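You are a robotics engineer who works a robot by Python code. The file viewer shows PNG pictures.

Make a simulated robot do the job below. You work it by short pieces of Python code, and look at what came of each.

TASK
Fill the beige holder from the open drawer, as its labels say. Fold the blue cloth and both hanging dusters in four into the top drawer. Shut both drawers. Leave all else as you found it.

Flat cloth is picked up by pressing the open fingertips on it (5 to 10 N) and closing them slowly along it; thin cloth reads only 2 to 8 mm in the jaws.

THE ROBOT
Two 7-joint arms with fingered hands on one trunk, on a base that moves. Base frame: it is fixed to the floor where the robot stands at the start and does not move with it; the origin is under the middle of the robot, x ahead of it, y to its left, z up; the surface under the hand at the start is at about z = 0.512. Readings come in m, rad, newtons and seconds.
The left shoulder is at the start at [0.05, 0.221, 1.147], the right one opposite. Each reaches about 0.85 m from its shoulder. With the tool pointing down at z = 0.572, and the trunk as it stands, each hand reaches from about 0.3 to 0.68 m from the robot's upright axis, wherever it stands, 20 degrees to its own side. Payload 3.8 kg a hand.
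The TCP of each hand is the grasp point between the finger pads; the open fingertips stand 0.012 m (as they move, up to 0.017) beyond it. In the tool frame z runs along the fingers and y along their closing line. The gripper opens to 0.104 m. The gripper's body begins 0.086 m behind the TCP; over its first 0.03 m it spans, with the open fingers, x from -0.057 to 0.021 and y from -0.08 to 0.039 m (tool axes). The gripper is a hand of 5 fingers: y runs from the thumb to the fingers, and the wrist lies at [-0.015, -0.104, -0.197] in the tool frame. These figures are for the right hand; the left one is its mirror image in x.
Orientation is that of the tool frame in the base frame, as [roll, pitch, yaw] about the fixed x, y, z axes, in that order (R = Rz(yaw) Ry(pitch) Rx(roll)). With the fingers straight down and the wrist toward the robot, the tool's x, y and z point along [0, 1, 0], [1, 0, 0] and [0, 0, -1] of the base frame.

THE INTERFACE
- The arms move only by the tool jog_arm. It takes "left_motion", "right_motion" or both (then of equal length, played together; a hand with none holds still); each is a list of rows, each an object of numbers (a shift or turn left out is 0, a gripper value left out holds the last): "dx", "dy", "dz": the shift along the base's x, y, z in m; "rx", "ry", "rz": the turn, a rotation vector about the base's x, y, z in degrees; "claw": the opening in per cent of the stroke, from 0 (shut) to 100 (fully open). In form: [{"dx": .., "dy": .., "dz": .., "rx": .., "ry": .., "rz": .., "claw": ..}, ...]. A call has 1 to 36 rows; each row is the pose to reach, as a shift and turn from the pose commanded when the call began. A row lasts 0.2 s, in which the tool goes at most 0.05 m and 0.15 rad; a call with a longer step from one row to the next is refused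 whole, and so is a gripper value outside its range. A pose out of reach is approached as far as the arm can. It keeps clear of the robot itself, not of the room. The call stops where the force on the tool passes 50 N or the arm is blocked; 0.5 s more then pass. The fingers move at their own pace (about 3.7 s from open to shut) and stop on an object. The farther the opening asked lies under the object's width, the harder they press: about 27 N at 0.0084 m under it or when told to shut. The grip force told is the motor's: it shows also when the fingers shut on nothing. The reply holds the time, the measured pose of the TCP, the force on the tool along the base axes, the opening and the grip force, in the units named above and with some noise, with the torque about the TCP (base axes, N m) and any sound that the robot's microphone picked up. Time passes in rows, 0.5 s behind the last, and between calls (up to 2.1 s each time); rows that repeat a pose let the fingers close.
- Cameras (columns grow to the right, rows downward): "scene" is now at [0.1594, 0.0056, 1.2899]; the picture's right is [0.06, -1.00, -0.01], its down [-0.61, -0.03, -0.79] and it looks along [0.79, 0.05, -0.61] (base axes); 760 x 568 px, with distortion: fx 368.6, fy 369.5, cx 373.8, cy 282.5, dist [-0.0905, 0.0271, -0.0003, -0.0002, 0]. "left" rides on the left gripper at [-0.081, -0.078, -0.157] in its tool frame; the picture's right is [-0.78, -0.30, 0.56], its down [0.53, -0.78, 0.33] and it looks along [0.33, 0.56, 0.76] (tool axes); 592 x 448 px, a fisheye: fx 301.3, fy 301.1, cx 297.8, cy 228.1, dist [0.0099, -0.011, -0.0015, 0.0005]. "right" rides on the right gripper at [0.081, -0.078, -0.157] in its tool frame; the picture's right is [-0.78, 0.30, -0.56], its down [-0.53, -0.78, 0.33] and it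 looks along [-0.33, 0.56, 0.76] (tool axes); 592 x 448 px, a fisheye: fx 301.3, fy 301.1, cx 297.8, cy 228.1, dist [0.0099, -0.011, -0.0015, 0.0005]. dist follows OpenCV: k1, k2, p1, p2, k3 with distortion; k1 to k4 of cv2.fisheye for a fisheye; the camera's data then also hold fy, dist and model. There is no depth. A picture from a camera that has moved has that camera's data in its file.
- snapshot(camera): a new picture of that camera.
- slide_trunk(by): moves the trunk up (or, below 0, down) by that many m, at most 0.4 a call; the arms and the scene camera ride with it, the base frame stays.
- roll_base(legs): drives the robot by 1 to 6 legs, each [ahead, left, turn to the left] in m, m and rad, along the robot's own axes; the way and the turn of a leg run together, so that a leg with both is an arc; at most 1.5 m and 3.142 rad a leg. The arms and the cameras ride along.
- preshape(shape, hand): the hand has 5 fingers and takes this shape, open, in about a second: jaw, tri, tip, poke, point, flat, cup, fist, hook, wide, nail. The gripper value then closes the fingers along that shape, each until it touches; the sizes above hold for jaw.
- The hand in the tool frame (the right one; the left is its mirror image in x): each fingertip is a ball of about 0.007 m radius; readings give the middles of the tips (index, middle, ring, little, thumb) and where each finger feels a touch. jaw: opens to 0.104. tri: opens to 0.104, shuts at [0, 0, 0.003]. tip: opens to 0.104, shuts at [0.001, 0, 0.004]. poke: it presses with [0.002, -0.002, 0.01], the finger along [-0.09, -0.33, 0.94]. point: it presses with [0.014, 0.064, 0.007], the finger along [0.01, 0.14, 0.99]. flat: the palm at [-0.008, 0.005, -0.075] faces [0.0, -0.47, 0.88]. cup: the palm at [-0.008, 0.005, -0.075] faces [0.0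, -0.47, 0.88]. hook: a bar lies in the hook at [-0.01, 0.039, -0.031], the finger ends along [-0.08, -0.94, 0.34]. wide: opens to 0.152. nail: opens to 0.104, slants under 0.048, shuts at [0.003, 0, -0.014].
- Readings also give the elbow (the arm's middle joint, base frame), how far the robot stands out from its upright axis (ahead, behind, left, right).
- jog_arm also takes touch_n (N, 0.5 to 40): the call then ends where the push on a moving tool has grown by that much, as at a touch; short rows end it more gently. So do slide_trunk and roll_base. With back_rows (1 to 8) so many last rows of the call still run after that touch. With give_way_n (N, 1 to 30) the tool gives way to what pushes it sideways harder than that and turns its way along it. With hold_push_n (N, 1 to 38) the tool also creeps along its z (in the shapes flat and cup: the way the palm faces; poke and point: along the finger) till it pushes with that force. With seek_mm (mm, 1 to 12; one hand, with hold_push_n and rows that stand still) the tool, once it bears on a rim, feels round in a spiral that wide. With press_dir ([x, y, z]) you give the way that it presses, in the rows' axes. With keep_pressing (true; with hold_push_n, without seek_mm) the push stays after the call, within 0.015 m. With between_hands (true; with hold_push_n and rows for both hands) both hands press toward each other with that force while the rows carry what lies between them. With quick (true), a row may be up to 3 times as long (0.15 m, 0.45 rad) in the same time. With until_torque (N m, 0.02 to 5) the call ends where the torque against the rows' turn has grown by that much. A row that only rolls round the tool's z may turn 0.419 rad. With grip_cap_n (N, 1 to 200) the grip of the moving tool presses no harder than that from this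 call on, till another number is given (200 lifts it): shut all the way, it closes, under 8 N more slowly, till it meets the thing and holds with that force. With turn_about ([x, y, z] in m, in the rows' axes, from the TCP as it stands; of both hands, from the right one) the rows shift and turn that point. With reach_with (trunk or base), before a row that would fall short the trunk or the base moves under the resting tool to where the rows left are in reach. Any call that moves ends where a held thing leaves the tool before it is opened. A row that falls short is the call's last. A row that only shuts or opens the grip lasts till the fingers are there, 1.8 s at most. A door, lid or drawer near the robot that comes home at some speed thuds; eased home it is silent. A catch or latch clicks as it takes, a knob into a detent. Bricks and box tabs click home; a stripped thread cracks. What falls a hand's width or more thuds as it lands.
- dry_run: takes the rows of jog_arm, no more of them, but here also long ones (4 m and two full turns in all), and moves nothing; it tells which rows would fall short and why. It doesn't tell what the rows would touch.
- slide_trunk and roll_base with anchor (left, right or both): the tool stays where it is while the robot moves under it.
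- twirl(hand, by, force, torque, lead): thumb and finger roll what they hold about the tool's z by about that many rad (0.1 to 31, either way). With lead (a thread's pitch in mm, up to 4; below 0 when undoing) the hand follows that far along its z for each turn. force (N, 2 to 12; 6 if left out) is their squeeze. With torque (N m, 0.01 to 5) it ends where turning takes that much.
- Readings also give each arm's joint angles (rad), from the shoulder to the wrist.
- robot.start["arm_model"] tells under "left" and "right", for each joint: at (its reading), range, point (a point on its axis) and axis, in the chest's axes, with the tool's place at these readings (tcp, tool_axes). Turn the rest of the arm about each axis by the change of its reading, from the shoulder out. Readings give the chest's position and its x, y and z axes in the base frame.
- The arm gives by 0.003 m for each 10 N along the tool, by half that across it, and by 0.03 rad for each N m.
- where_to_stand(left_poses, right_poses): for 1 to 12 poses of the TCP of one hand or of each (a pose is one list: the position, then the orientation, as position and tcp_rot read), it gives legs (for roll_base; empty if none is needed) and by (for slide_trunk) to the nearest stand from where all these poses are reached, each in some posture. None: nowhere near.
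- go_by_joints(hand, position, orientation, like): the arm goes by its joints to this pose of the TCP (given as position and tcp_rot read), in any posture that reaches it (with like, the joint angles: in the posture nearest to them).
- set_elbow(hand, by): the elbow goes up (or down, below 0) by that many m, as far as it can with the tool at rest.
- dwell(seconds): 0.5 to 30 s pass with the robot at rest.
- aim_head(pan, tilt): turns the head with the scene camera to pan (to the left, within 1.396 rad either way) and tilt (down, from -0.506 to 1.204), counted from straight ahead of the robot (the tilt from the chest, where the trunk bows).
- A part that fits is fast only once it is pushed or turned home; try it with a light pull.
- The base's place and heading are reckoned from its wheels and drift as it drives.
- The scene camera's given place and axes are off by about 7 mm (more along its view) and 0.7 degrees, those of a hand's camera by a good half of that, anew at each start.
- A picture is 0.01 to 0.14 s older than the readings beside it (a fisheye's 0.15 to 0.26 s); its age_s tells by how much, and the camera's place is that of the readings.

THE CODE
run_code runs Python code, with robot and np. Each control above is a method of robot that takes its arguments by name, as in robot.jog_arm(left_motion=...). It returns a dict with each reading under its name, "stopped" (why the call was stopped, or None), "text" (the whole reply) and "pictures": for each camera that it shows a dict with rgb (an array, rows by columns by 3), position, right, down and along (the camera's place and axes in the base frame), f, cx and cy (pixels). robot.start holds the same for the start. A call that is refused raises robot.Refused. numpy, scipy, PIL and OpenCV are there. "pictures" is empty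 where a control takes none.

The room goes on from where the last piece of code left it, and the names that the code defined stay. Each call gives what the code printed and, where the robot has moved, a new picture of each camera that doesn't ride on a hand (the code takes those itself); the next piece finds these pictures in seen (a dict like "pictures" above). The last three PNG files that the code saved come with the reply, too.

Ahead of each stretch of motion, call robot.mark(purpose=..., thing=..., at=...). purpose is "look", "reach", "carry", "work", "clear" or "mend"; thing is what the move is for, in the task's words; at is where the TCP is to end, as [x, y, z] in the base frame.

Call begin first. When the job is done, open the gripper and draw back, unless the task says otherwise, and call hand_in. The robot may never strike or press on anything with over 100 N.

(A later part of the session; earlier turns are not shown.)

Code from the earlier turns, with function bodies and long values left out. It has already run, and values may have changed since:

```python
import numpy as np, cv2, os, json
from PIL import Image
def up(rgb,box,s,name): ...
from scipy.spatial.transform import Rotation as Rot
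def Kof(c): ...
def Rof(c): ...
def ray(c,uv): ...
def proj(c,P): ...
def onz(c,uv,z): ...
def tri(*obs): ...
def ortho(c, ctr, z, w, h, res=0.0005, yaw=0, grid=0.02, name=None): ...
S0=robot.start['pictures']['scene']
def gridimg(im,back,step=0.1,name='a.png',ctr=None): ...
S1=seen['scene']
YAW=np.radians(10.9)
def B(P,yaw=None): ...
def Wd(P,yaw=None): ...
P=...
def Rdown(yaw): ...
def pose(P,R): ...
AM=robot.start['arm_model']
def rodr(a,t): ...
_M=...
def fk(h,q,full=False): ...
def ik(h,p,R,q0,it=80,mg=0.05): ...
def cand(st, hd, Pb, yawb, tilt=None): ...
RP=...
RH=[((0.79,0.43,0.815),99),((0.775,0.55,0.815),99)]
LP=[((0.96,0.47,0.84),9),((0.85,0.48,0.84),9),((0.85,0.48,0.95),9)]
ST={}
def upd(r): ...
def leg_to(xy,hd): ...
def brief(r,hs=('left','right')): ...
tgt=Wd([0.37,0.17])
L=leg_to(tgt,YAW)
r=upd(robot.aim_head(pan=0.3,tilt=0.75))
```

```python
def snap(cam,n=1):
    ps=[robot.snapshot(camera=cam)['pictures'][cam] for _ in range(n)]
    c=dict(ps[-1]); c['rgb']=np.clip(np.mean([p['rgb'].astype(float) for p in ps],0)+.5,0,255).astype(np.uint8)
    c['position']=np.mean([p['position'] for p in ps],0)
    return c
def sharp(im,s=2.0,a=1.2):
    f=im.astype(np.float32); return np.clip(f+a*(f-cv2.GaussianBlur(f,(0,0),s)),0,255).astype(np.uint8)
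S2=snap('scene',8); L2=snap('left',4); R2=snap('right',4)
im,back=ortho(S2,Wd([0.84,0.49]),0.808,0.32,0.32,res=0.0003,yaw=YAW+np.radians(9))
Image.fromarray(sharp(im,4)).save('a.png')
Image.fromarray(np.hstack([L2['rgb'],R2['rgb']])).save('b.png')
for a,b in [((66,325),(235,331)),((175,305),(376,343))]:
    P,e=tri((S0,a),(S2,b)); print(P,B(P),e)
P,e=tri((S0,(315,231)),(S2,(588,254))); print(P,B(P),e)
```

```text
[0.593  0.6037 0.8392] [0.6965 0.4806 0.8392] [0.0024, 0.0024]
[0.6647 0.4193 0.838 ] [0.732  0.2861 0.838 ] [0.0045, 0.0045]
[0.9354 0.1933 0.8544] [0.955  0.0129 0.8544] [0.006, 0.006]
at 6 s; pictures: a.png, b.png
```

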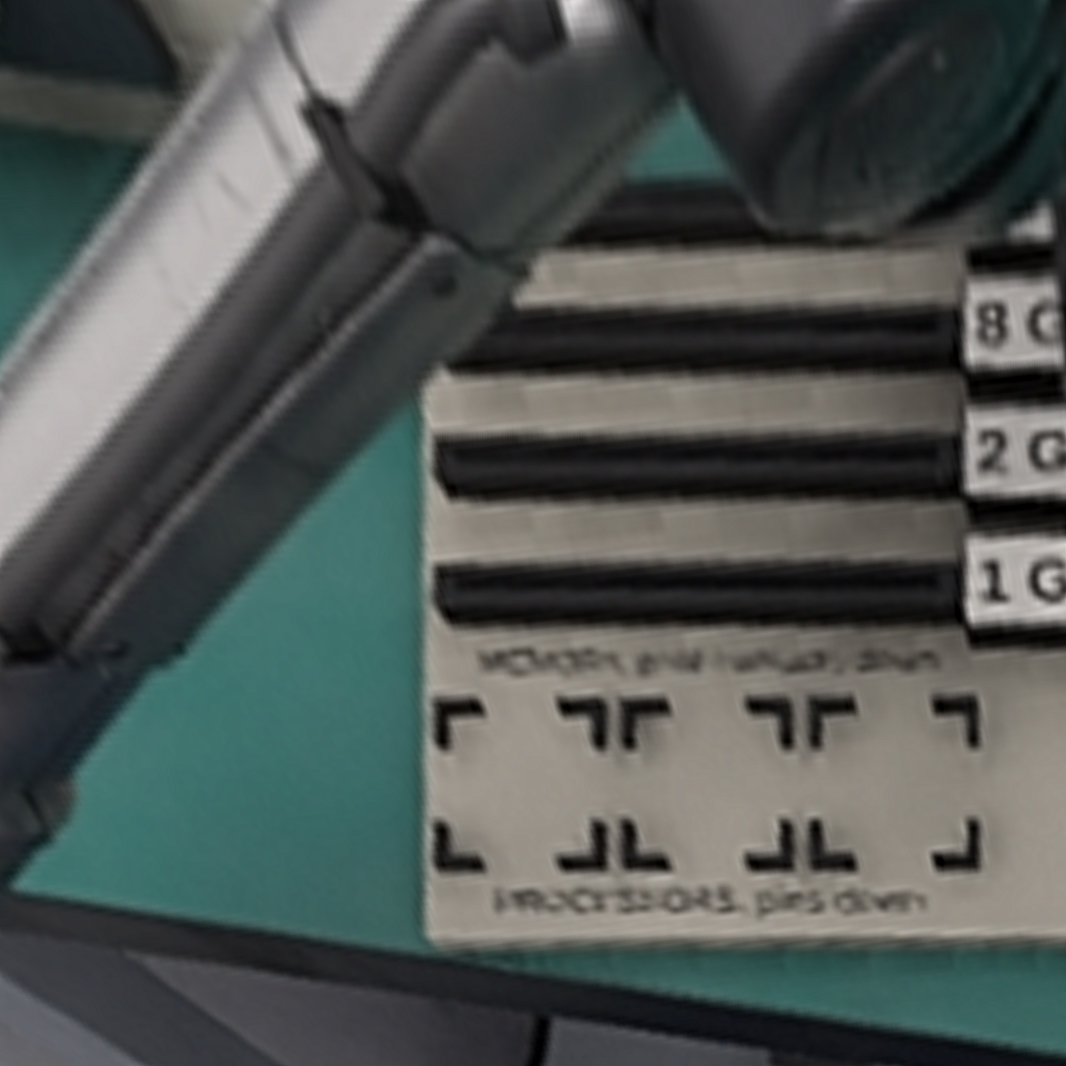

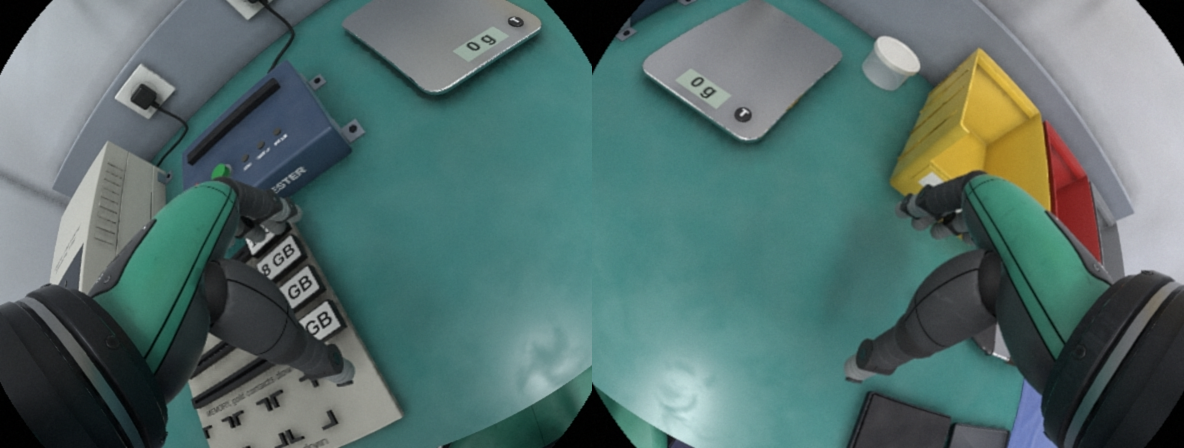

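```python
def upg(c,box,s,name=None,step=10,marks=None):
    x0,y0,x1,y1=box; rgb=c['rgb'] if isinstance(c,dict) else c
    W=int((x1-x0)*s);H=int((y1-y0)*s)
    u,v=np.meshgrid(np.arange(W),np.arange(H))
    im=cv2.remap(rgb,(x0+u/s).astype(np.float32),(y0+v/s).astype(np.float32),cv2.INTER_CUBIC)
    if step:
        for x in range((x0//step+1)*step,x1,step):
            X=int((x-x0)*s); cv2.line(im,(X,0),(X,6),(255,255,0),1)
            if x%(2*step)==0: cv2.putText(im,str(x),(X-12,18),0,0.4,(255,255,0),1)
        for y in range((y0//step+1)*step,y1,step):
            Y=int((y-y0)*s); cv2.line(im,(0,Y),(6,Y),(255,255,0),1)
            if y%(2*step)==0: cv2.putText(im,str(y),(8,Y+4),0,0.4,(255,255,0),1)
    if marks is not None:
        for m in np.array(marks).reshape(-1,2): cv2.circle(im,(int((m[0]-x0)*s),int((m[1]-y0)*s)),3,(255,0,255),-1)
    if name: Image.fromarray(im).save(name)
    return im
upg(L2,(170,200,430,448),5,'a.png')
upg(S2,(220,210,420,360),6,'b.png')
for nm,obs in [('T',[(S2,(588,254)),(L2,(516,21)),(R2,(743-592,115))]),('T LR',[(L2,(516,21)),(R2,(743-592,115))]),('corner',[(S2,(376,342)),(L2,(402,417))]),('screw',[(S2,(463,195)),(L2,(318,81))])]:
    P,e=tri(*obs); print(nm,B(P),e)
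```

```text
T [ 0.9773 -0.0031  0.8376] [0.0046, 0.0022, 0.0029]
T LR [ 0.9758 -0.0053  0.8373] [0.0007, 0.0007]
corner [0.7431 0.2835 0.824 ] [0.0023, 0.0023]
screw [1.0585 0.2132 0.8509] [0.0037, 0.0037]
at 6 s; pictures: a.png, b.png
```

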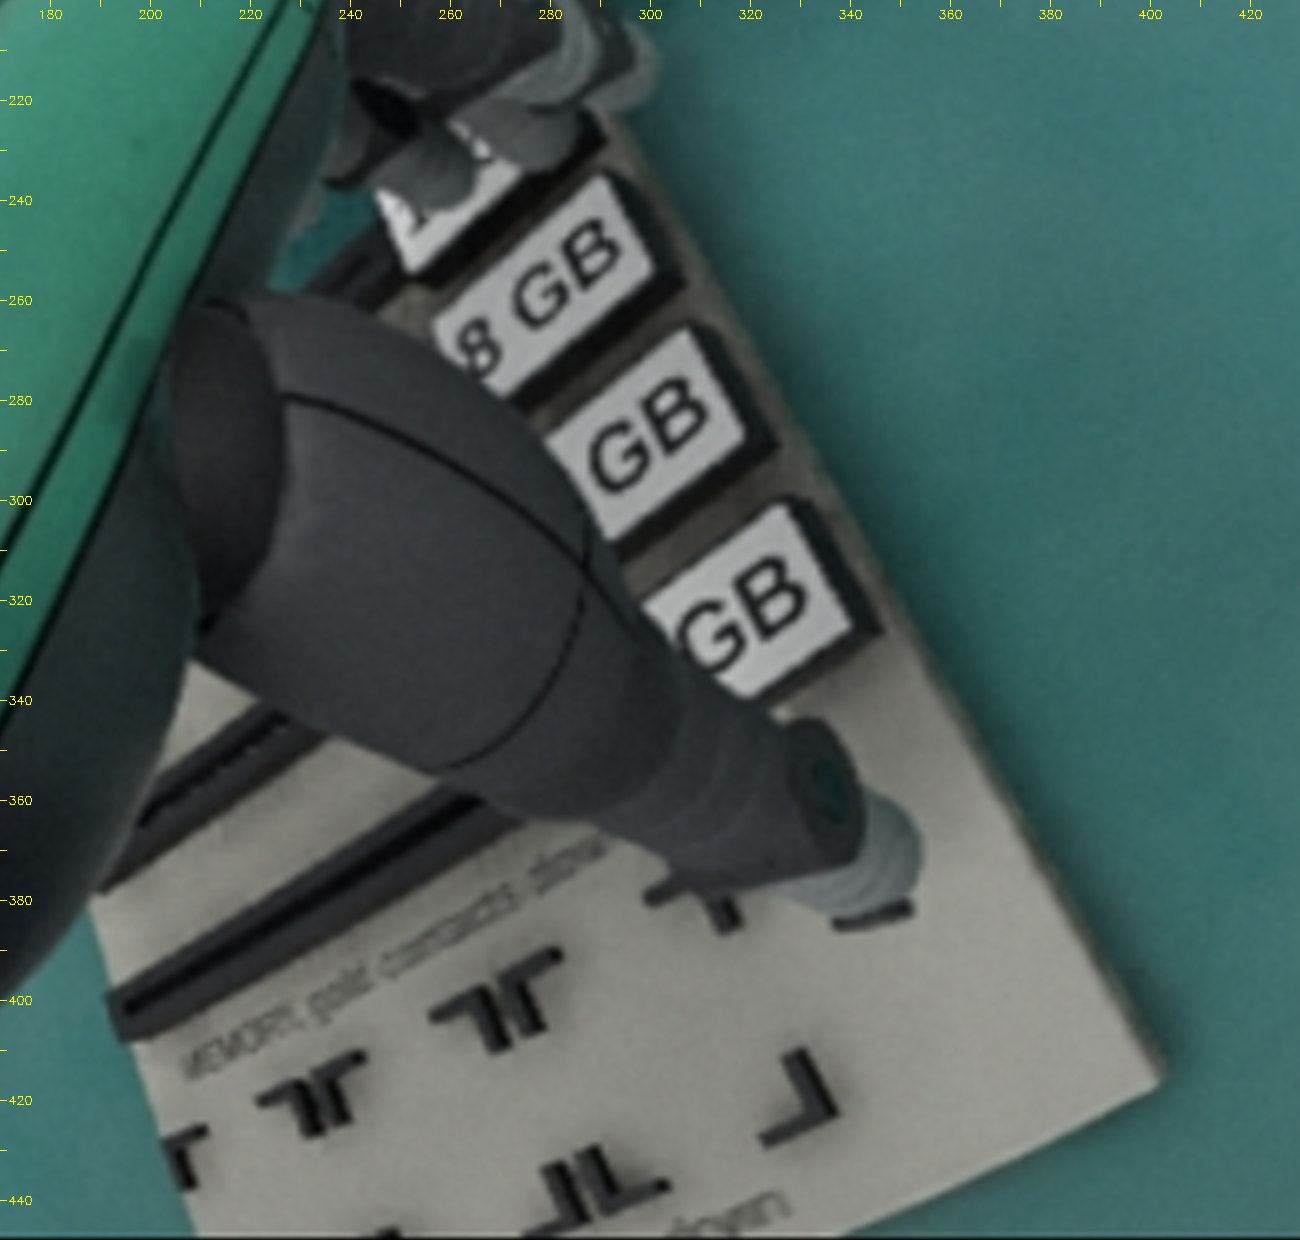

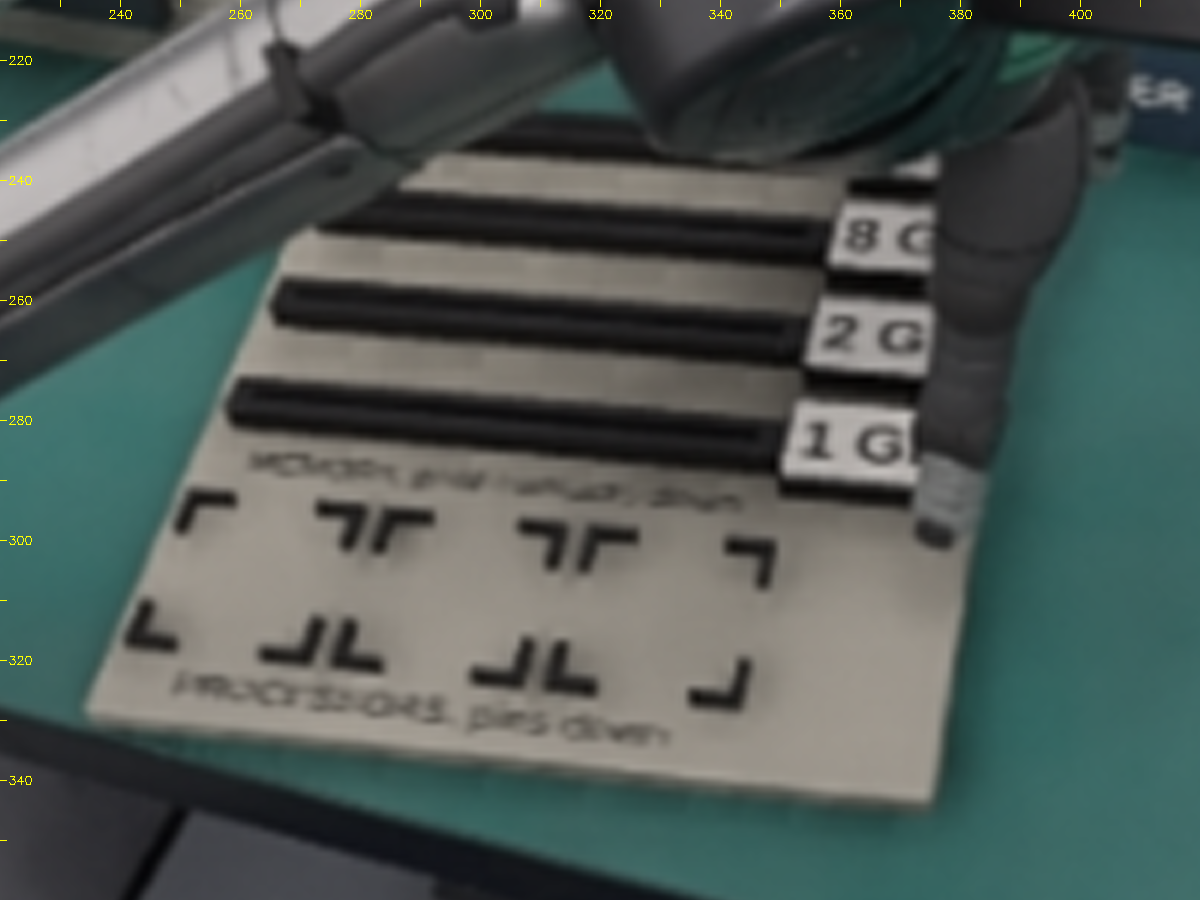

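```python
robot.mark(purpose="look",thing="memory sticks and processors in the open drawer",at=list(map(float,ST['right_position'])))
r=upd(robot.aim_head(pan=-1.0,tilt=0.85))
S3=snap('scene',8)
im,back=ortho(S3,Wd([0.63,-0.39]),0.514,0.5,0.56,res=0.0005,yaw=YAW)
Image.fromarray(sharp(im,3)).save('a.png')
```

```text
at 8 s; pictures: scene, a.png
```

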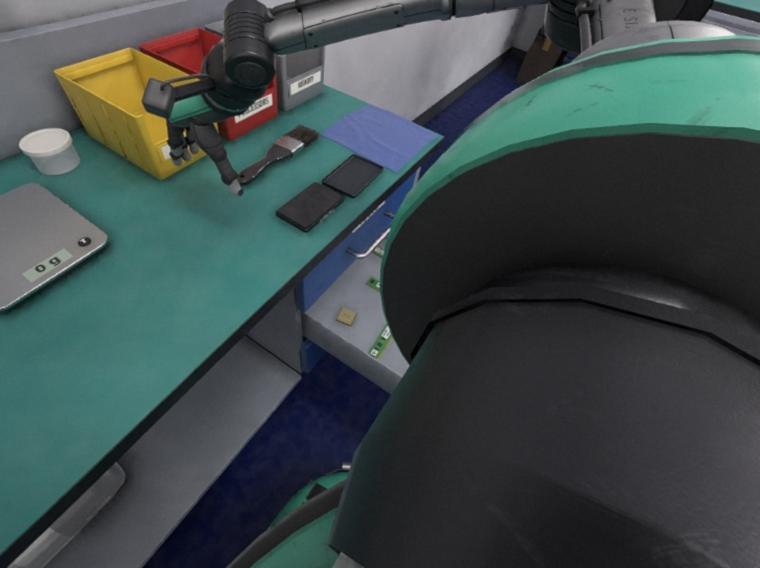

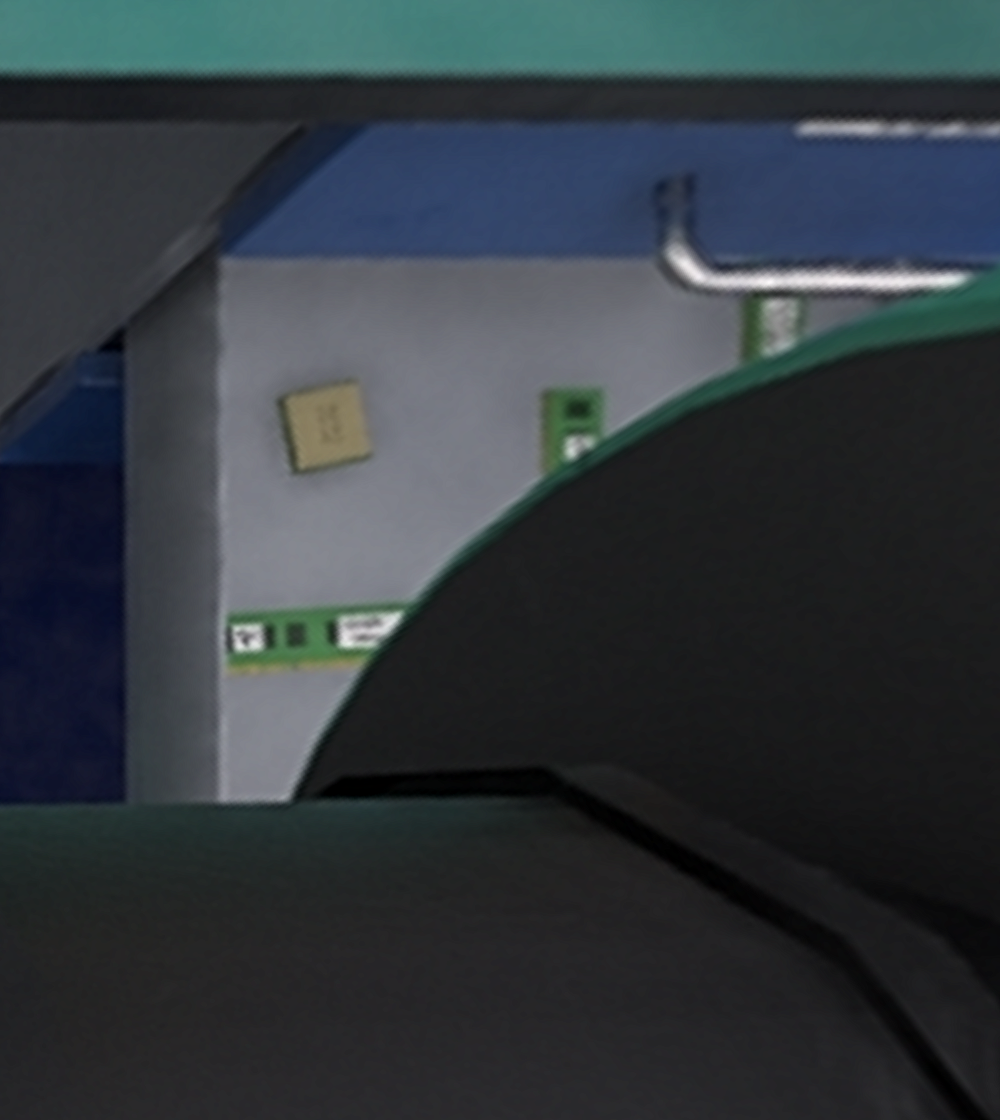

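```python
from scipy.spatial.transform import Slerp
from scipy.ndimage import gaussian_filter1d
def cur(h): return np.array(ST[h+'_position'],float),Rot.from_euler('xyz',ST[h+'_tcp_rot'])
def RB(yawdeg): return Rdown(YAW+np.radians(yawdeg))
def axB(v): return Wd(np.array(v,float))
def dense(p0,R0,wps,smooth=0.15,vp=0.045,vr=0.135):
    P=[p0]+[np.array(w[0],float) for w in wps]; Rs=[R0]
    for w in wps: Rs.append(w[1] if w[1] is not None else Rs[-1])
    L=[max(np.linalg.norm(P[i+1]-P[i])/vp,(Rs[i+1]*Rs[i].inv()).magnitude()/vr,1e-3) for i in range(len(wps))]
    s=np.r_[0,np.cumsum(L)]; N=400; t=np.linspace(0,s[-1],N)
    PP=np.array([np.interp(t,s,np.array(P)[:,k]) for k in range(3)]).T
    Q=Slerp(s,Rot.concatenate(Rs))(t).as_quat()
    for i in range(1,N):
        if Q[i]@Q[i-1]<0: Q[i]*=-1
    if len(wps)>1 and smooth>0:
        sg=min(smooth*4,0.3*min(L))/s[-1]*N
        def sm(X):
            E=np.vstack([2*X[0]-X[:0:-1],X,2*X[-1]-X[-2::-1]]); return gaussian_filter1d(E,max(sg,0.01),axis=0)[N-1:2*N-1]
        PP=sm(PP); Q=sm(Q)
    return PP,Rot.from_quat(Q),s[-1]
def prof(n,ease=True):
    if n<4 or not ease: return np.arange(1,n+1)/n
    w=np.ones(n); w[0]=0.55; w[-1]=0.4; w[-2]=0.8
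    return np.cumsum(w)/w.sum()
def plan(spec,vp=0.045,vr=0.135,claw=None,n=None,ease=True,smooth=0.15,start=None):
    D={};
    for h,w in spec.items():
        p0,R0=(start or {}).get(h) or cur(h); D[h]=(p0,R0)+dense(p0,R0,w,smooth,vp,vr)
    T=max(d[4] for d in D.values()); 
    if n is None: n=int(np.ceil(T+(1.25 if T>2.5 and ease else 0))); n=max(n,1)
    f=prof(n,ease); out={}
    for h,(p0,R0,PP,RR,_) in D.items():
        x=f*(len(PP)-1); I=np.arange(len(PP)); sl=Slerp(I,RR); rows=[]
        for j,xi in enumerate(np.clip(x,0,len(PP)-1)):
            p=np.array([np.interp(xi,I,PP[:,k]) for k in range(3)])-p0; rv=np.degrees((sl(xi)*R0.inv()).as_rotvec())
            row=dict(zip(['dx','dy','dz','rx','ry','rz'],[round(float(z),5) for z in np.r_[p,rv]]))
            if claw and h in claw: row['claw']=float(claw[h])
            rows.append(row)
        out[h+'_motion']=rows
    return out
def go(spec,kw=None,show=True,**k):
    m=plan(spec,**k); r=upd(robot.jog_arm(**m,**(kw or {})))
    if show: brief(r,tuple(spec))
    return r
def dry(spec,**k):
    m=plan(spec,**k); r=robot.dry_run(**m); print(len(list(m.values())[0]),'rows:',r['text']); return r
def mark(p,t,at): robot.mark(purpose=p,thing=t,at=[float(x) for x in at])
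for uv in [(0,568),(100,470),(300,280),(443,137)]: print(B(onz(S3,uv,0.82)))
for uv in [(82,290),(400,379),(759,468)]: print(B(onz(S2,uv,0.82)))
for uv in [(0,337),(200,320),(400,299),(626,277)]: print(B(onz(S0,uv,0.82)))
P,e=tri((S0,(626,277)),(S3,(443,137))); print('corner',B(P),e)
spec={'right':[(Wd([0.62,-0.27,0.90]),RB(1)),(Wd([0.585,-0.33,0.78]),RB(2))]}
dry(spec)
```

```text
[0.6962 0.2761 0.82  ]
[0.6978 0.1775 0.82  ]
[ 0.6927 -0.1489  0.82  ]
[ 0.7052 -0.666   0.82  ]
[0.7006 0.7963 0.82  ]
[0.7018 0.2404 0.82  ]
[ 0.7035 -0.1806  0.82  ]
[0.7009 0.6196 0.82  ]
[0.6992 0.2395 0.82  ]
[ 0.7072 -0.1469  0.82  ]
[ 0.7077 -0.6568  0.82  ]
corner [ 0.6989 -0.6469  0.8293] [0.0016, 0.0016]
11 rows: every row is in reach
right fingertips at the last pose, as now bent (base frame): [[0.692, -0.195, 0.777], [0.697, -0.211, 0.776], [0.701, -0.228, 0.78], [0.702, -0.243, 0.799], [0.579, -0.227, 0.778]]
at 8 s; pictures: scene
```

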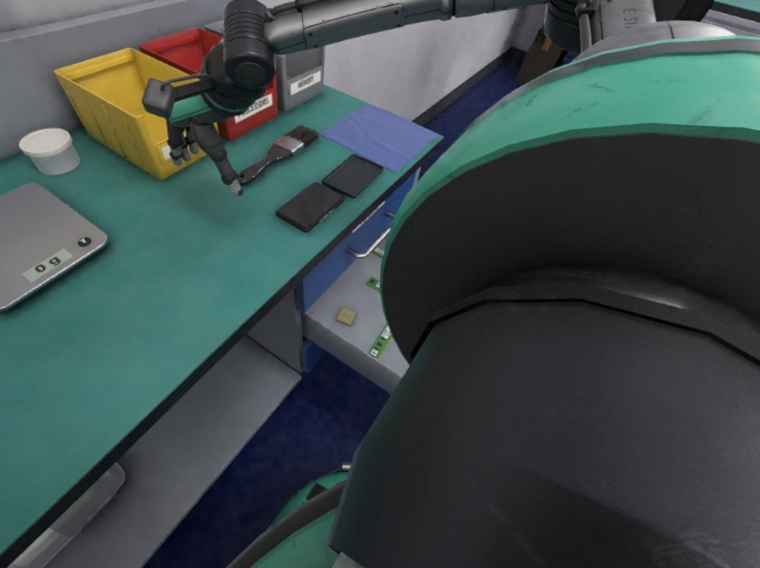

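```python
mark("reach","memory stick in the open drawer",Wd([0.585,-0.33,0.62]))
r=go({'right':[(Wd([0.60,-0.27,0.90]),RB(1)),(Wd([0.585,-0.33,0.78]),RB(2))]})
R3=snap('right',4)
r=upd(robot.slide_trunk(by=-0.14,anchor='left')); print(r['text'])
r=upd(robot.preshape(shape='nail',hand='right')); print(r['right_fingertips'],r['right_grip_width'])
R4=snap('right',8)
Image.fromarray(np.hstack([R3['rgb'],R4['rgb']])).save('b.png')
im,back=ortho(R4,Wd([0.63,-0.39]),0.514,0.5,0.56,res=0.0004,yaw=YAW)
Image.fromarray(sharp(im,2.5)).save('a.png')
```

```text
t 10.9 stopped: None
  right B [ 0.585  -0.3301  0.7795] rot [3.14  0.    1.793] F [0.3, -0.5, 0.0] w 0.1037 gf 0.1 elb [ 0.2075 -0.1652  0.9671] q [-0.764, 0.309, 0.984, 2.152, 1.227, -1.115, -0.621]
  extra {"right joints allow a turn about the tool's z of": [5.061, -3.142]}
time: 13.7
left_position: [0.7768, 0.4468, 0.8814]
left_tcp_rot: [3.138, 0.0, 1.772]
left_wrist_force: [0.0, 0.0, -0.1]
left_torque: [0.0, 0.0, 0.0]
left_grip_width: 0.1037
left_grip_force: 0.1
left_shape: jaw
left_fingertips: [[-0.0058, 0.0588, 0.0027], [0.0108, 0.0593, 0.004], [0.0287, 0.0589, 0.0007], [0.0427, 0.0576, -0.0195], [0.0001, -0.0584, 0.0015]]
left_joint angles: [1.395, 0.696, -0.693, 2.327, 0.876, -2.011, 1.077]
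left_elbow: [0.5631, 0.682, 0.882]
right_position: [0.6374, -0.2138, 0.6407]
right_tcp_rot: [-3.142, 0.0, 1.793]
right_wrist_force: [0.5, -0.4, 0.3]
right_torque: [0.03, 0.1, 0.04]
right_grip_width: 0.1037
right_grip_force: 0.1
right_shape: jaw
right_fingertips: [[0.0054, 0.0575, 0.0027], [-0.0119, 0.0587, 0.0049], [-0.0276, 0.0587, 0.0003], [-0.0431, 0.0566, -0.0189], [-0.0006, -0.0592, 0.0014]]
right_joint angles: [-0.733, 0.211, 1.122, 2.224, 1.415, -1.101, -0.733]
right_elbow: [0.249, -0.0949, 0.842]
the left forearm leant on something, up to 7 N
trunk travel left (down, up): [-0.086, 0.371]
robot x, y, heading: [0.3203, 0.2297, 0.19]
stands out: [0.56, 0.39, 0.46, 0.57]
chest position: [0.3913, 0.2468, 0.9963]
chest axes: [[0.9192, 0.1788, -0.3508], [-0.1909, 0.9816, 0.0], [0.3444, 0.0669, 0.9364]]
head pan, tilt: [-0.998, 0.85]
[[-0.0006, 0.0583, 0.0021], [-0.0089, -0.0029, -0.0433], [-0.0264, -0.0083, -0.0492], [-0.0381, -0.0083, -0.0568], [-0.0006, -0.0592, 0.0014]] 0.0977
at 17 s; pictures: scene, b.png, a.png
```

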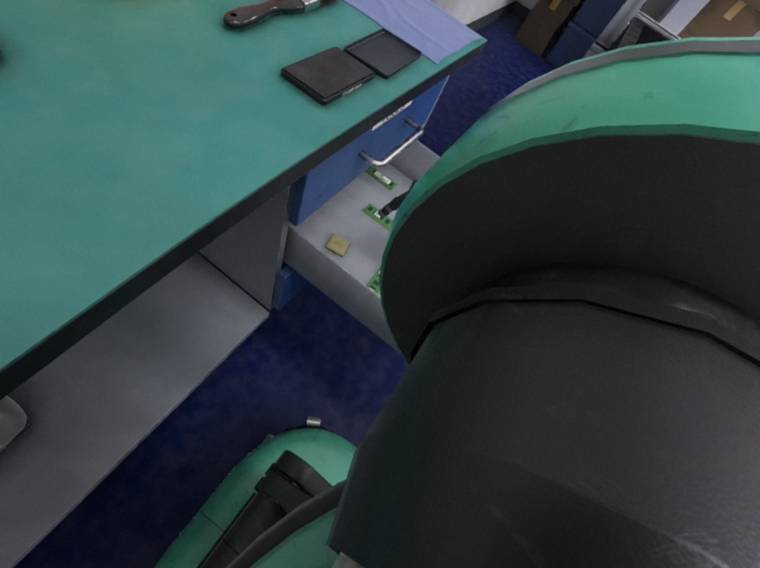

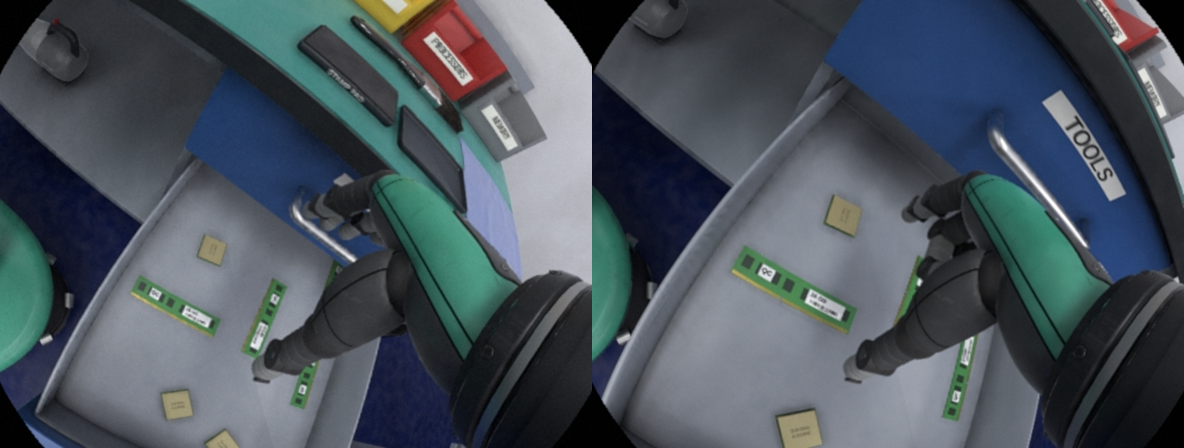

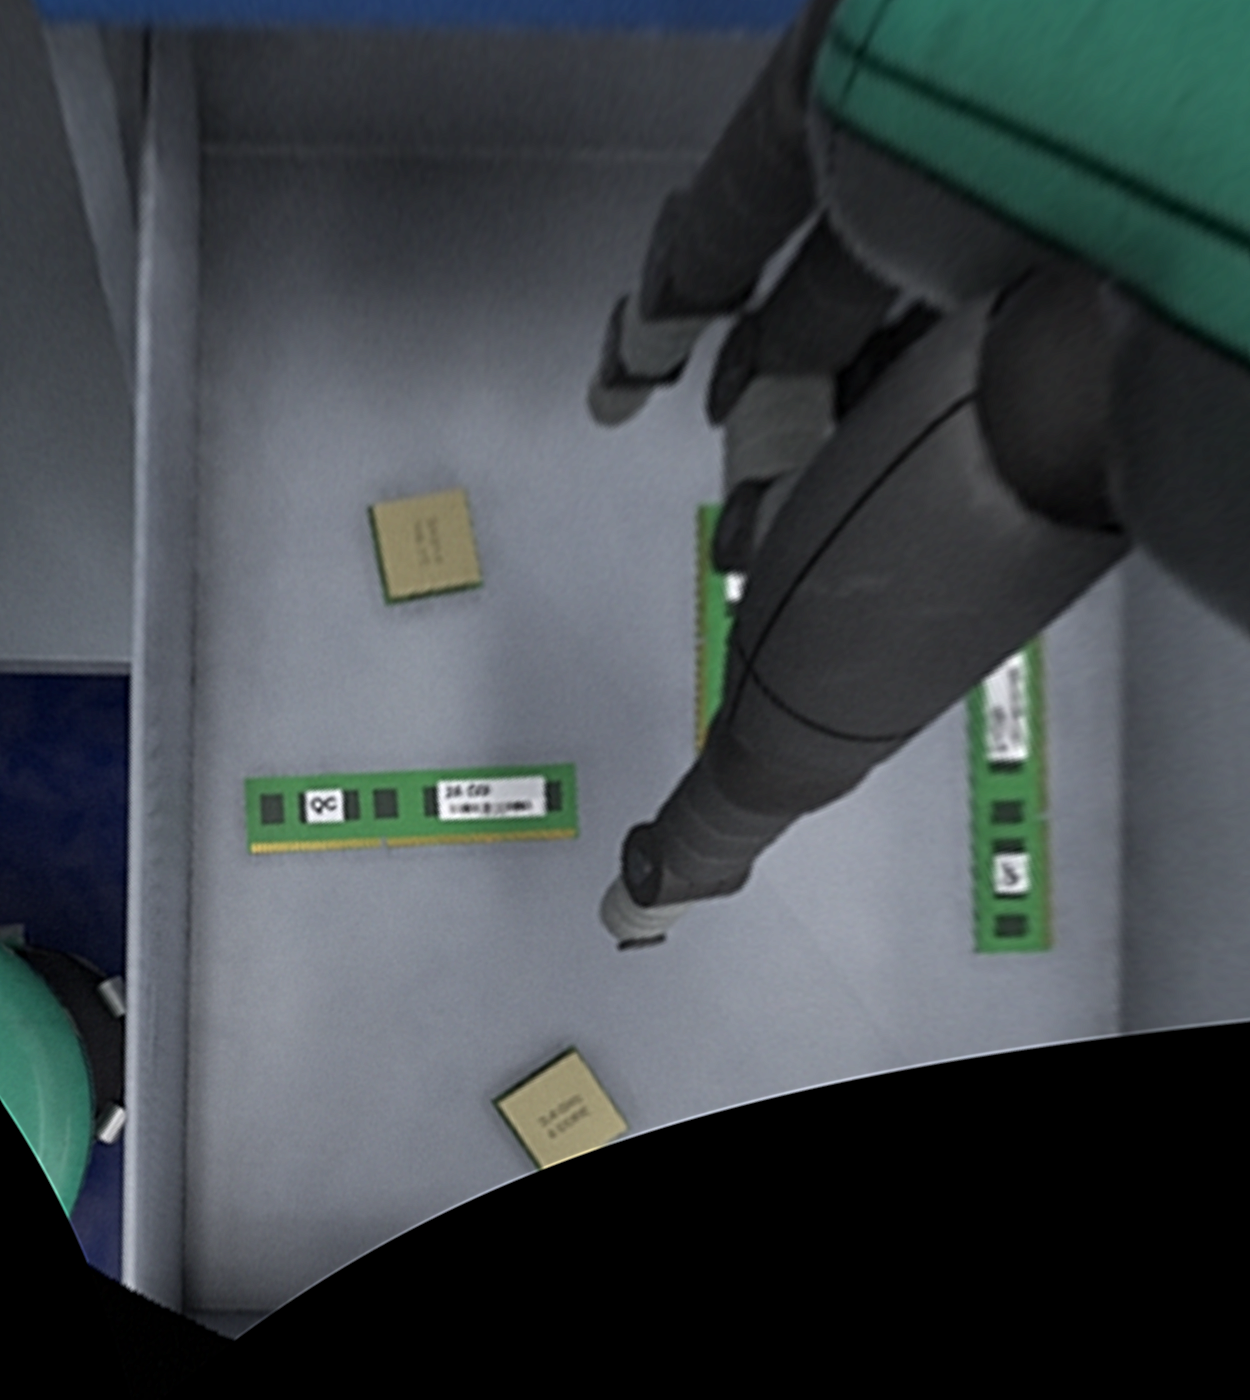

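```python
mark("mend","left elbow off the bench edge",ST['left_position'])
r=upd(robot.set_elbow(hand='left',by=0.15)); brief(r,('left',))
L3=snap('left',6)
Image.fromarray(np.hstack([L2['rgb'],L3['rgb']])).save('b.png')
print(L2['position'],L3['position'])
def chest():
    return np.array(ST['chest position'],float),Rot.from_matrix(np.array(ST['chest axes']).T).as_matrix()
cp,cR=chest()
for h in ('left','right'):
    p,R=fk(h,ST[h+'_joint angles']); print(h,cp+cR@p-ST[h+'_position'],B(cp+cR@_M[h]['pt'][1]))
```

```text
t 18.6 stopped: None
  left B [0.8468 0.2909 0.8807] rot [ 3.136 -0.002  1.768] F [0.3, 0.2, -0.1] w 0.1037 gf 0.1 elb [0.6463 0.617  1.0321] q [2.175, 0.984, -1.489, 2.325, 1.234, -1.543, 1.34]
[0.7162 0.3508 1.038 ] [0.7154 0.3512 1.038 ]
left [-0.      0.0005  0.0003] [0.4668 0.3897 0.9838]
right [0.0001 0.0004 0.0004] [ 0.4677 -0.0525  0.9838]
at 20 s; pictures: scene, b.png
```

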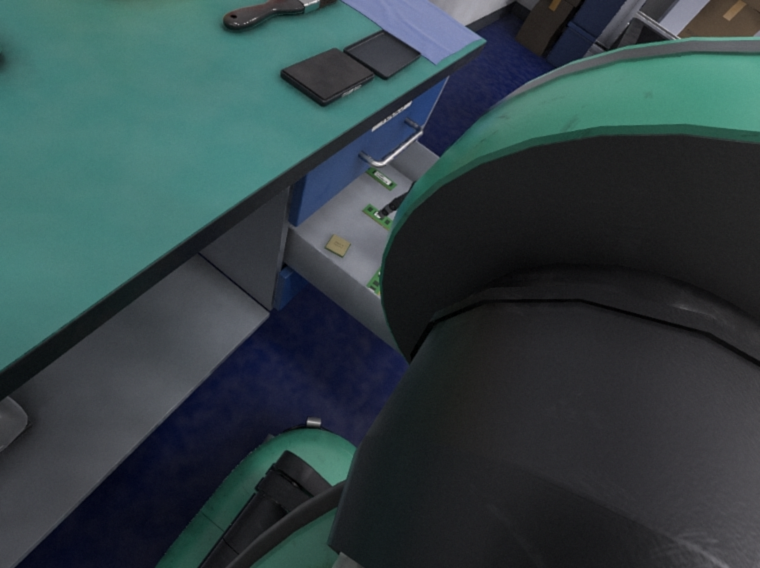

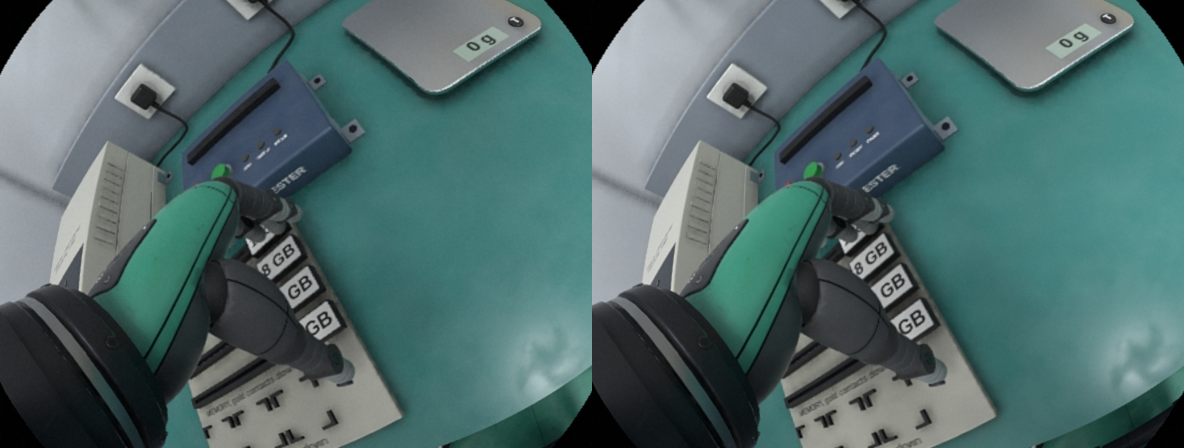

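```python
def tipsW(h,S=None):
    S=S or ST; p=np.array(S[h+'_position']); R=Rot.from_euler('xyz',S[h+'_tcp_rot']); return p+R.apply(np.array(S[h+'_fingertips']))
def drawballs(c,im,box,s,Ps,rad=0.007):
    for P in Ps:
        d=P-c['position']; d/=np.linalg.norm(d); a=np.cross(d,[0.3,0.1,1]); a/=np.linalg.norm(a); b=np.cross(d,a)
        t=np.linspace(0,2*np.pi,30); uv=(proj(c,P+rad*(np.outer(np.cos(t),a)+np.outer(np.sin(t),b)))-box[:2])*s
        cv2.polylines(im,[uv.astype(np.int32)],True,(255,0,255),1)
    return im
def snapS(cam,n=4):
    c=snap(cam,n); c['ST']=dict(ST); c['cam']=cam; return c
R4['ST']=dict(ST);R4['cam']='right'
box=np.array([120,170,360,400]); im=upg(R4,box,5); drawballs(R4,im,box,5,tipsW('right')[[0,4]]); Image.fromarray(im).save('a.png')
box=np.array([220,170,400,400]); im=upg(L3,box,5); drawballs(L3,im,box,5,tipsW('left')); Image.fromarray(im).save('b.png')
for c in (R3,R4,h_right):
    pass
im1,back=ortho(R3,Wd([0.595,-0.29]),0.514,0.18,0.07,res=0.0002,yaw=YAW)
im2,back=ortho(R4,Wd([0.595,-0.29]),0.514,0.18,0.07,res=0.0002,yaw=YAW)
Image.fromarray(np.vstack([im1,im2])).save('c.png')
```

```text
at 20 s; pictures: a.png, b.png, c.png
```

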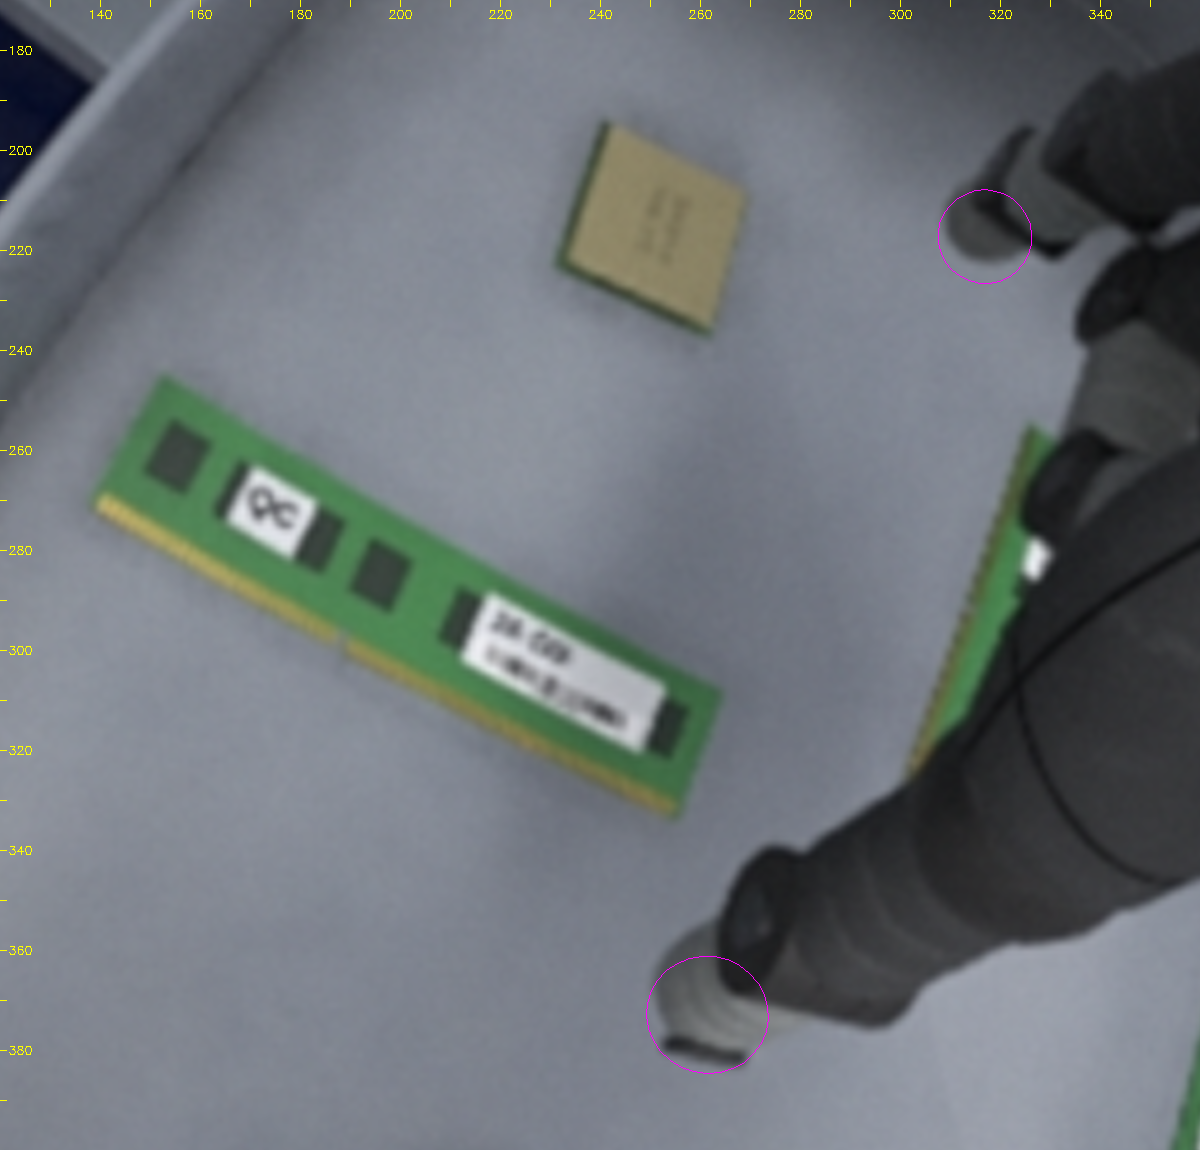

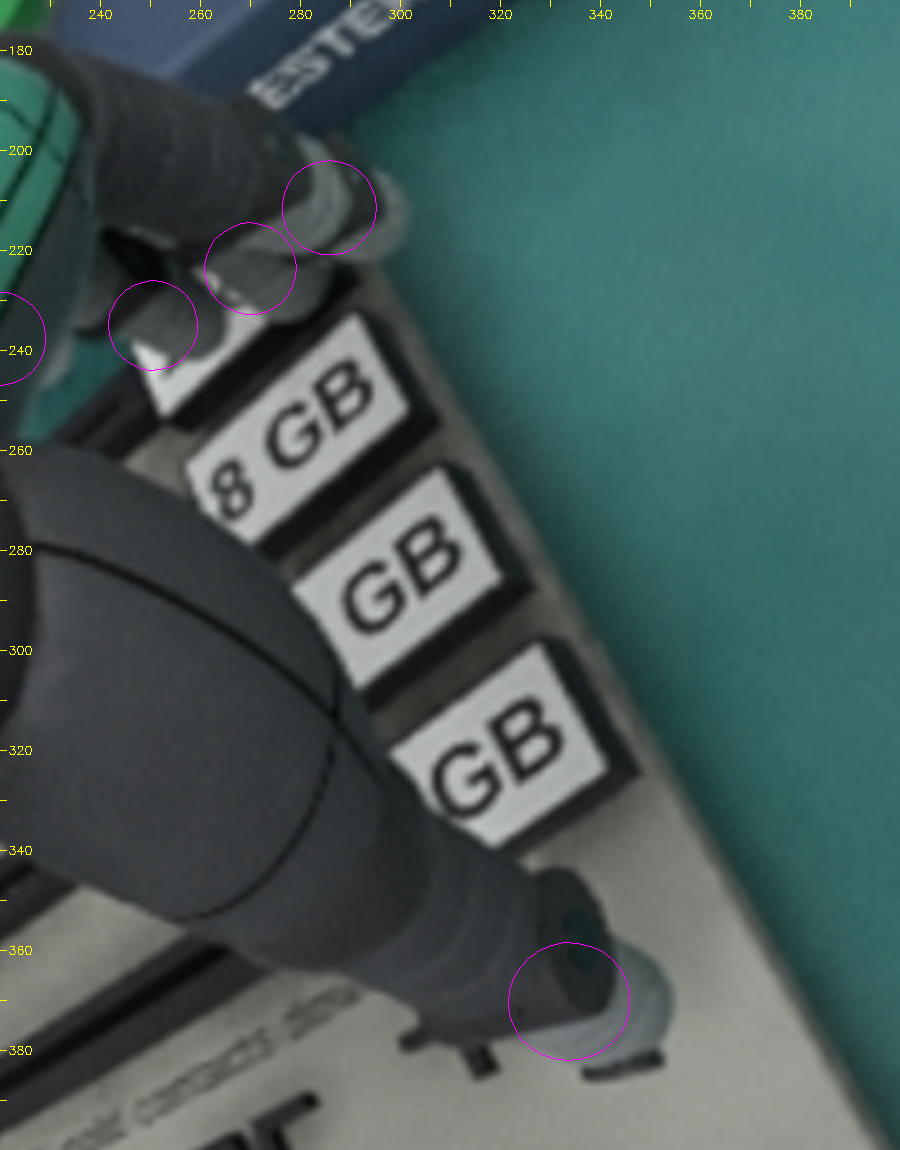

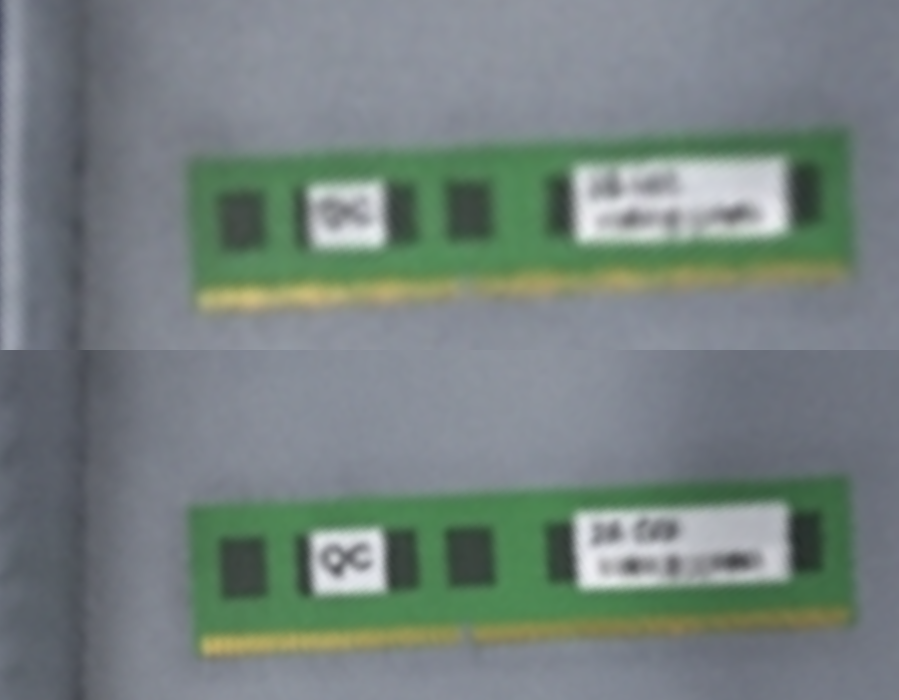

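```python
CORR={'right':np.array([-0.0005,0.0027,0,0,0,0]),'left':np.array([-0.005,0,0,0,0,0]),'scene':np.zeros(6)}
def cc(c,cam=None,corr=None):
    cam=cam or c['cam']; x=CORR[cam] if corr is None else corr; R=Rof(c); d=dict(c)
    d['position']=c['position']+R@x[:3]; R2_=R@Rot.from_rotvec(x[3:6]).as_matrix(); d['right'],d['down'],d['along']=R2_.T; return d
def fit_rect(c,ctrB,z,size=0.17,res=0.0002,name=None,thr=10):
    im,back=ortho(c,Wd(ctrB),z,size,size,res=res,yaw=YAW)
    f=cv2.GaussianBlur(im.astype(np.float32),(0,0),1.5); sc=f[...,1]-f[...,2]
    m=(sc>thr).astype(np.uint8); m=cv2.morphologyEx(m,cv2.MORPH_OPEN,np.ones((5,5)))
    cs,_=cv2.findContours(m,cv2.RETR_EXTERNAL,cv2.CHAIN_APPROX_NONE); H=im.shape[0]
    cs=[k for k in cs if cv2.contourArea(k)>2000]
    k=min(cs,key=lambda k:-cv2.pointPolygonTest(cv2.convexHull(k),(H/2,H/2),True))
    rc=cv2.minAreaRect(k); bx=cv2.boxPoints(rc); C=np.array([B(back(*p)) for p in bx])
    e=[C[1]-C[0],C[2]-C[1]]; e.sort(key=lambda v:-np.linalg.norm(v))
    ang=np.degrees(np.arctan2(e[0][1],e[0][0]))%180
    im=im.copy(); cv2.polylines(im,[bx.astype(np.int32)],True,(255,0,255),1)
    if name: Image.fromarray(im).save(name)
    print('ctr',C.mean(0),'size',[round(float(np.linalg.norm(v)),4) for v in e],'ang',round(ang,2))
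    return C.mean(0),ang,im
for c in (R3,R4): c['cam']='right'; ctr,ang,_=fit_rect(cc(c),[0.595,-0.29],0.514)
yw=ang-90; a_dir=np.array([np.sin(np.radians(yw)),-np.cos(np.radians(yw)),0])
g=ctr+0.045*a_dir; print(g,yw)
mark("reach","16 GB memory stick",Wd([g[0],g[1],0.52]))
r=go({'right':[(Wd([g[0],g[1],0.545]),RB(yw))]},claw={'right':42},vp=0.02)
print(r['right_fingertips'])
R5=snapS('right',6)
box=np.array([120,170,400,400]); im=upg(R5,box,4.5); drawballs(cc(R5),im,box,4.5,tipsW('right')[[0,4]]); Image.fromarray(im).save('a.png')
fit_rect(cc(R5),[0.595,-0.29],0.514,name='b.png');
```

```text
ctr [ 0.5836 -0.3053  0.514 ] size [0.1336, 0.0321] ang 92.93
ctr [ 0.5844 -0.3053  0.514 ] size [0.1329, 0.0315] ang 92.8
[ 0.5866 -0.3502  0.514 ] 2.8015966454836985
t 22.2 stopped: None
  right B [ 0.587  -0.3505  0.5458] rot [3.14  0.003 1.81 ] F [0.4, -0.1, 0.3] w 0.043 gf 0.1 elb [ 0.2497 -0.1469  0.8109] q [-0.609, 0.246, 0.932, 1.95, 1.36, -0.977, -0.937]
  extra {"right joints allow a turn about the tool's z of": [0.873, -2.967]}
[[0.0016, 0.0276, -0.015], [-0.0091, -0.0039, -0.0467], [-0.0255, -0.0072, -0.0551], [-0.0366, -0.0075, -0.0611], [0.0007, -0.0304, -0.0143]]
ctr [ 0.5839 -0.3057  0.514 ] size [0.1324, 0.031] ang 92.73
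at 22 s; pictures: scene, a.png, b.png
```

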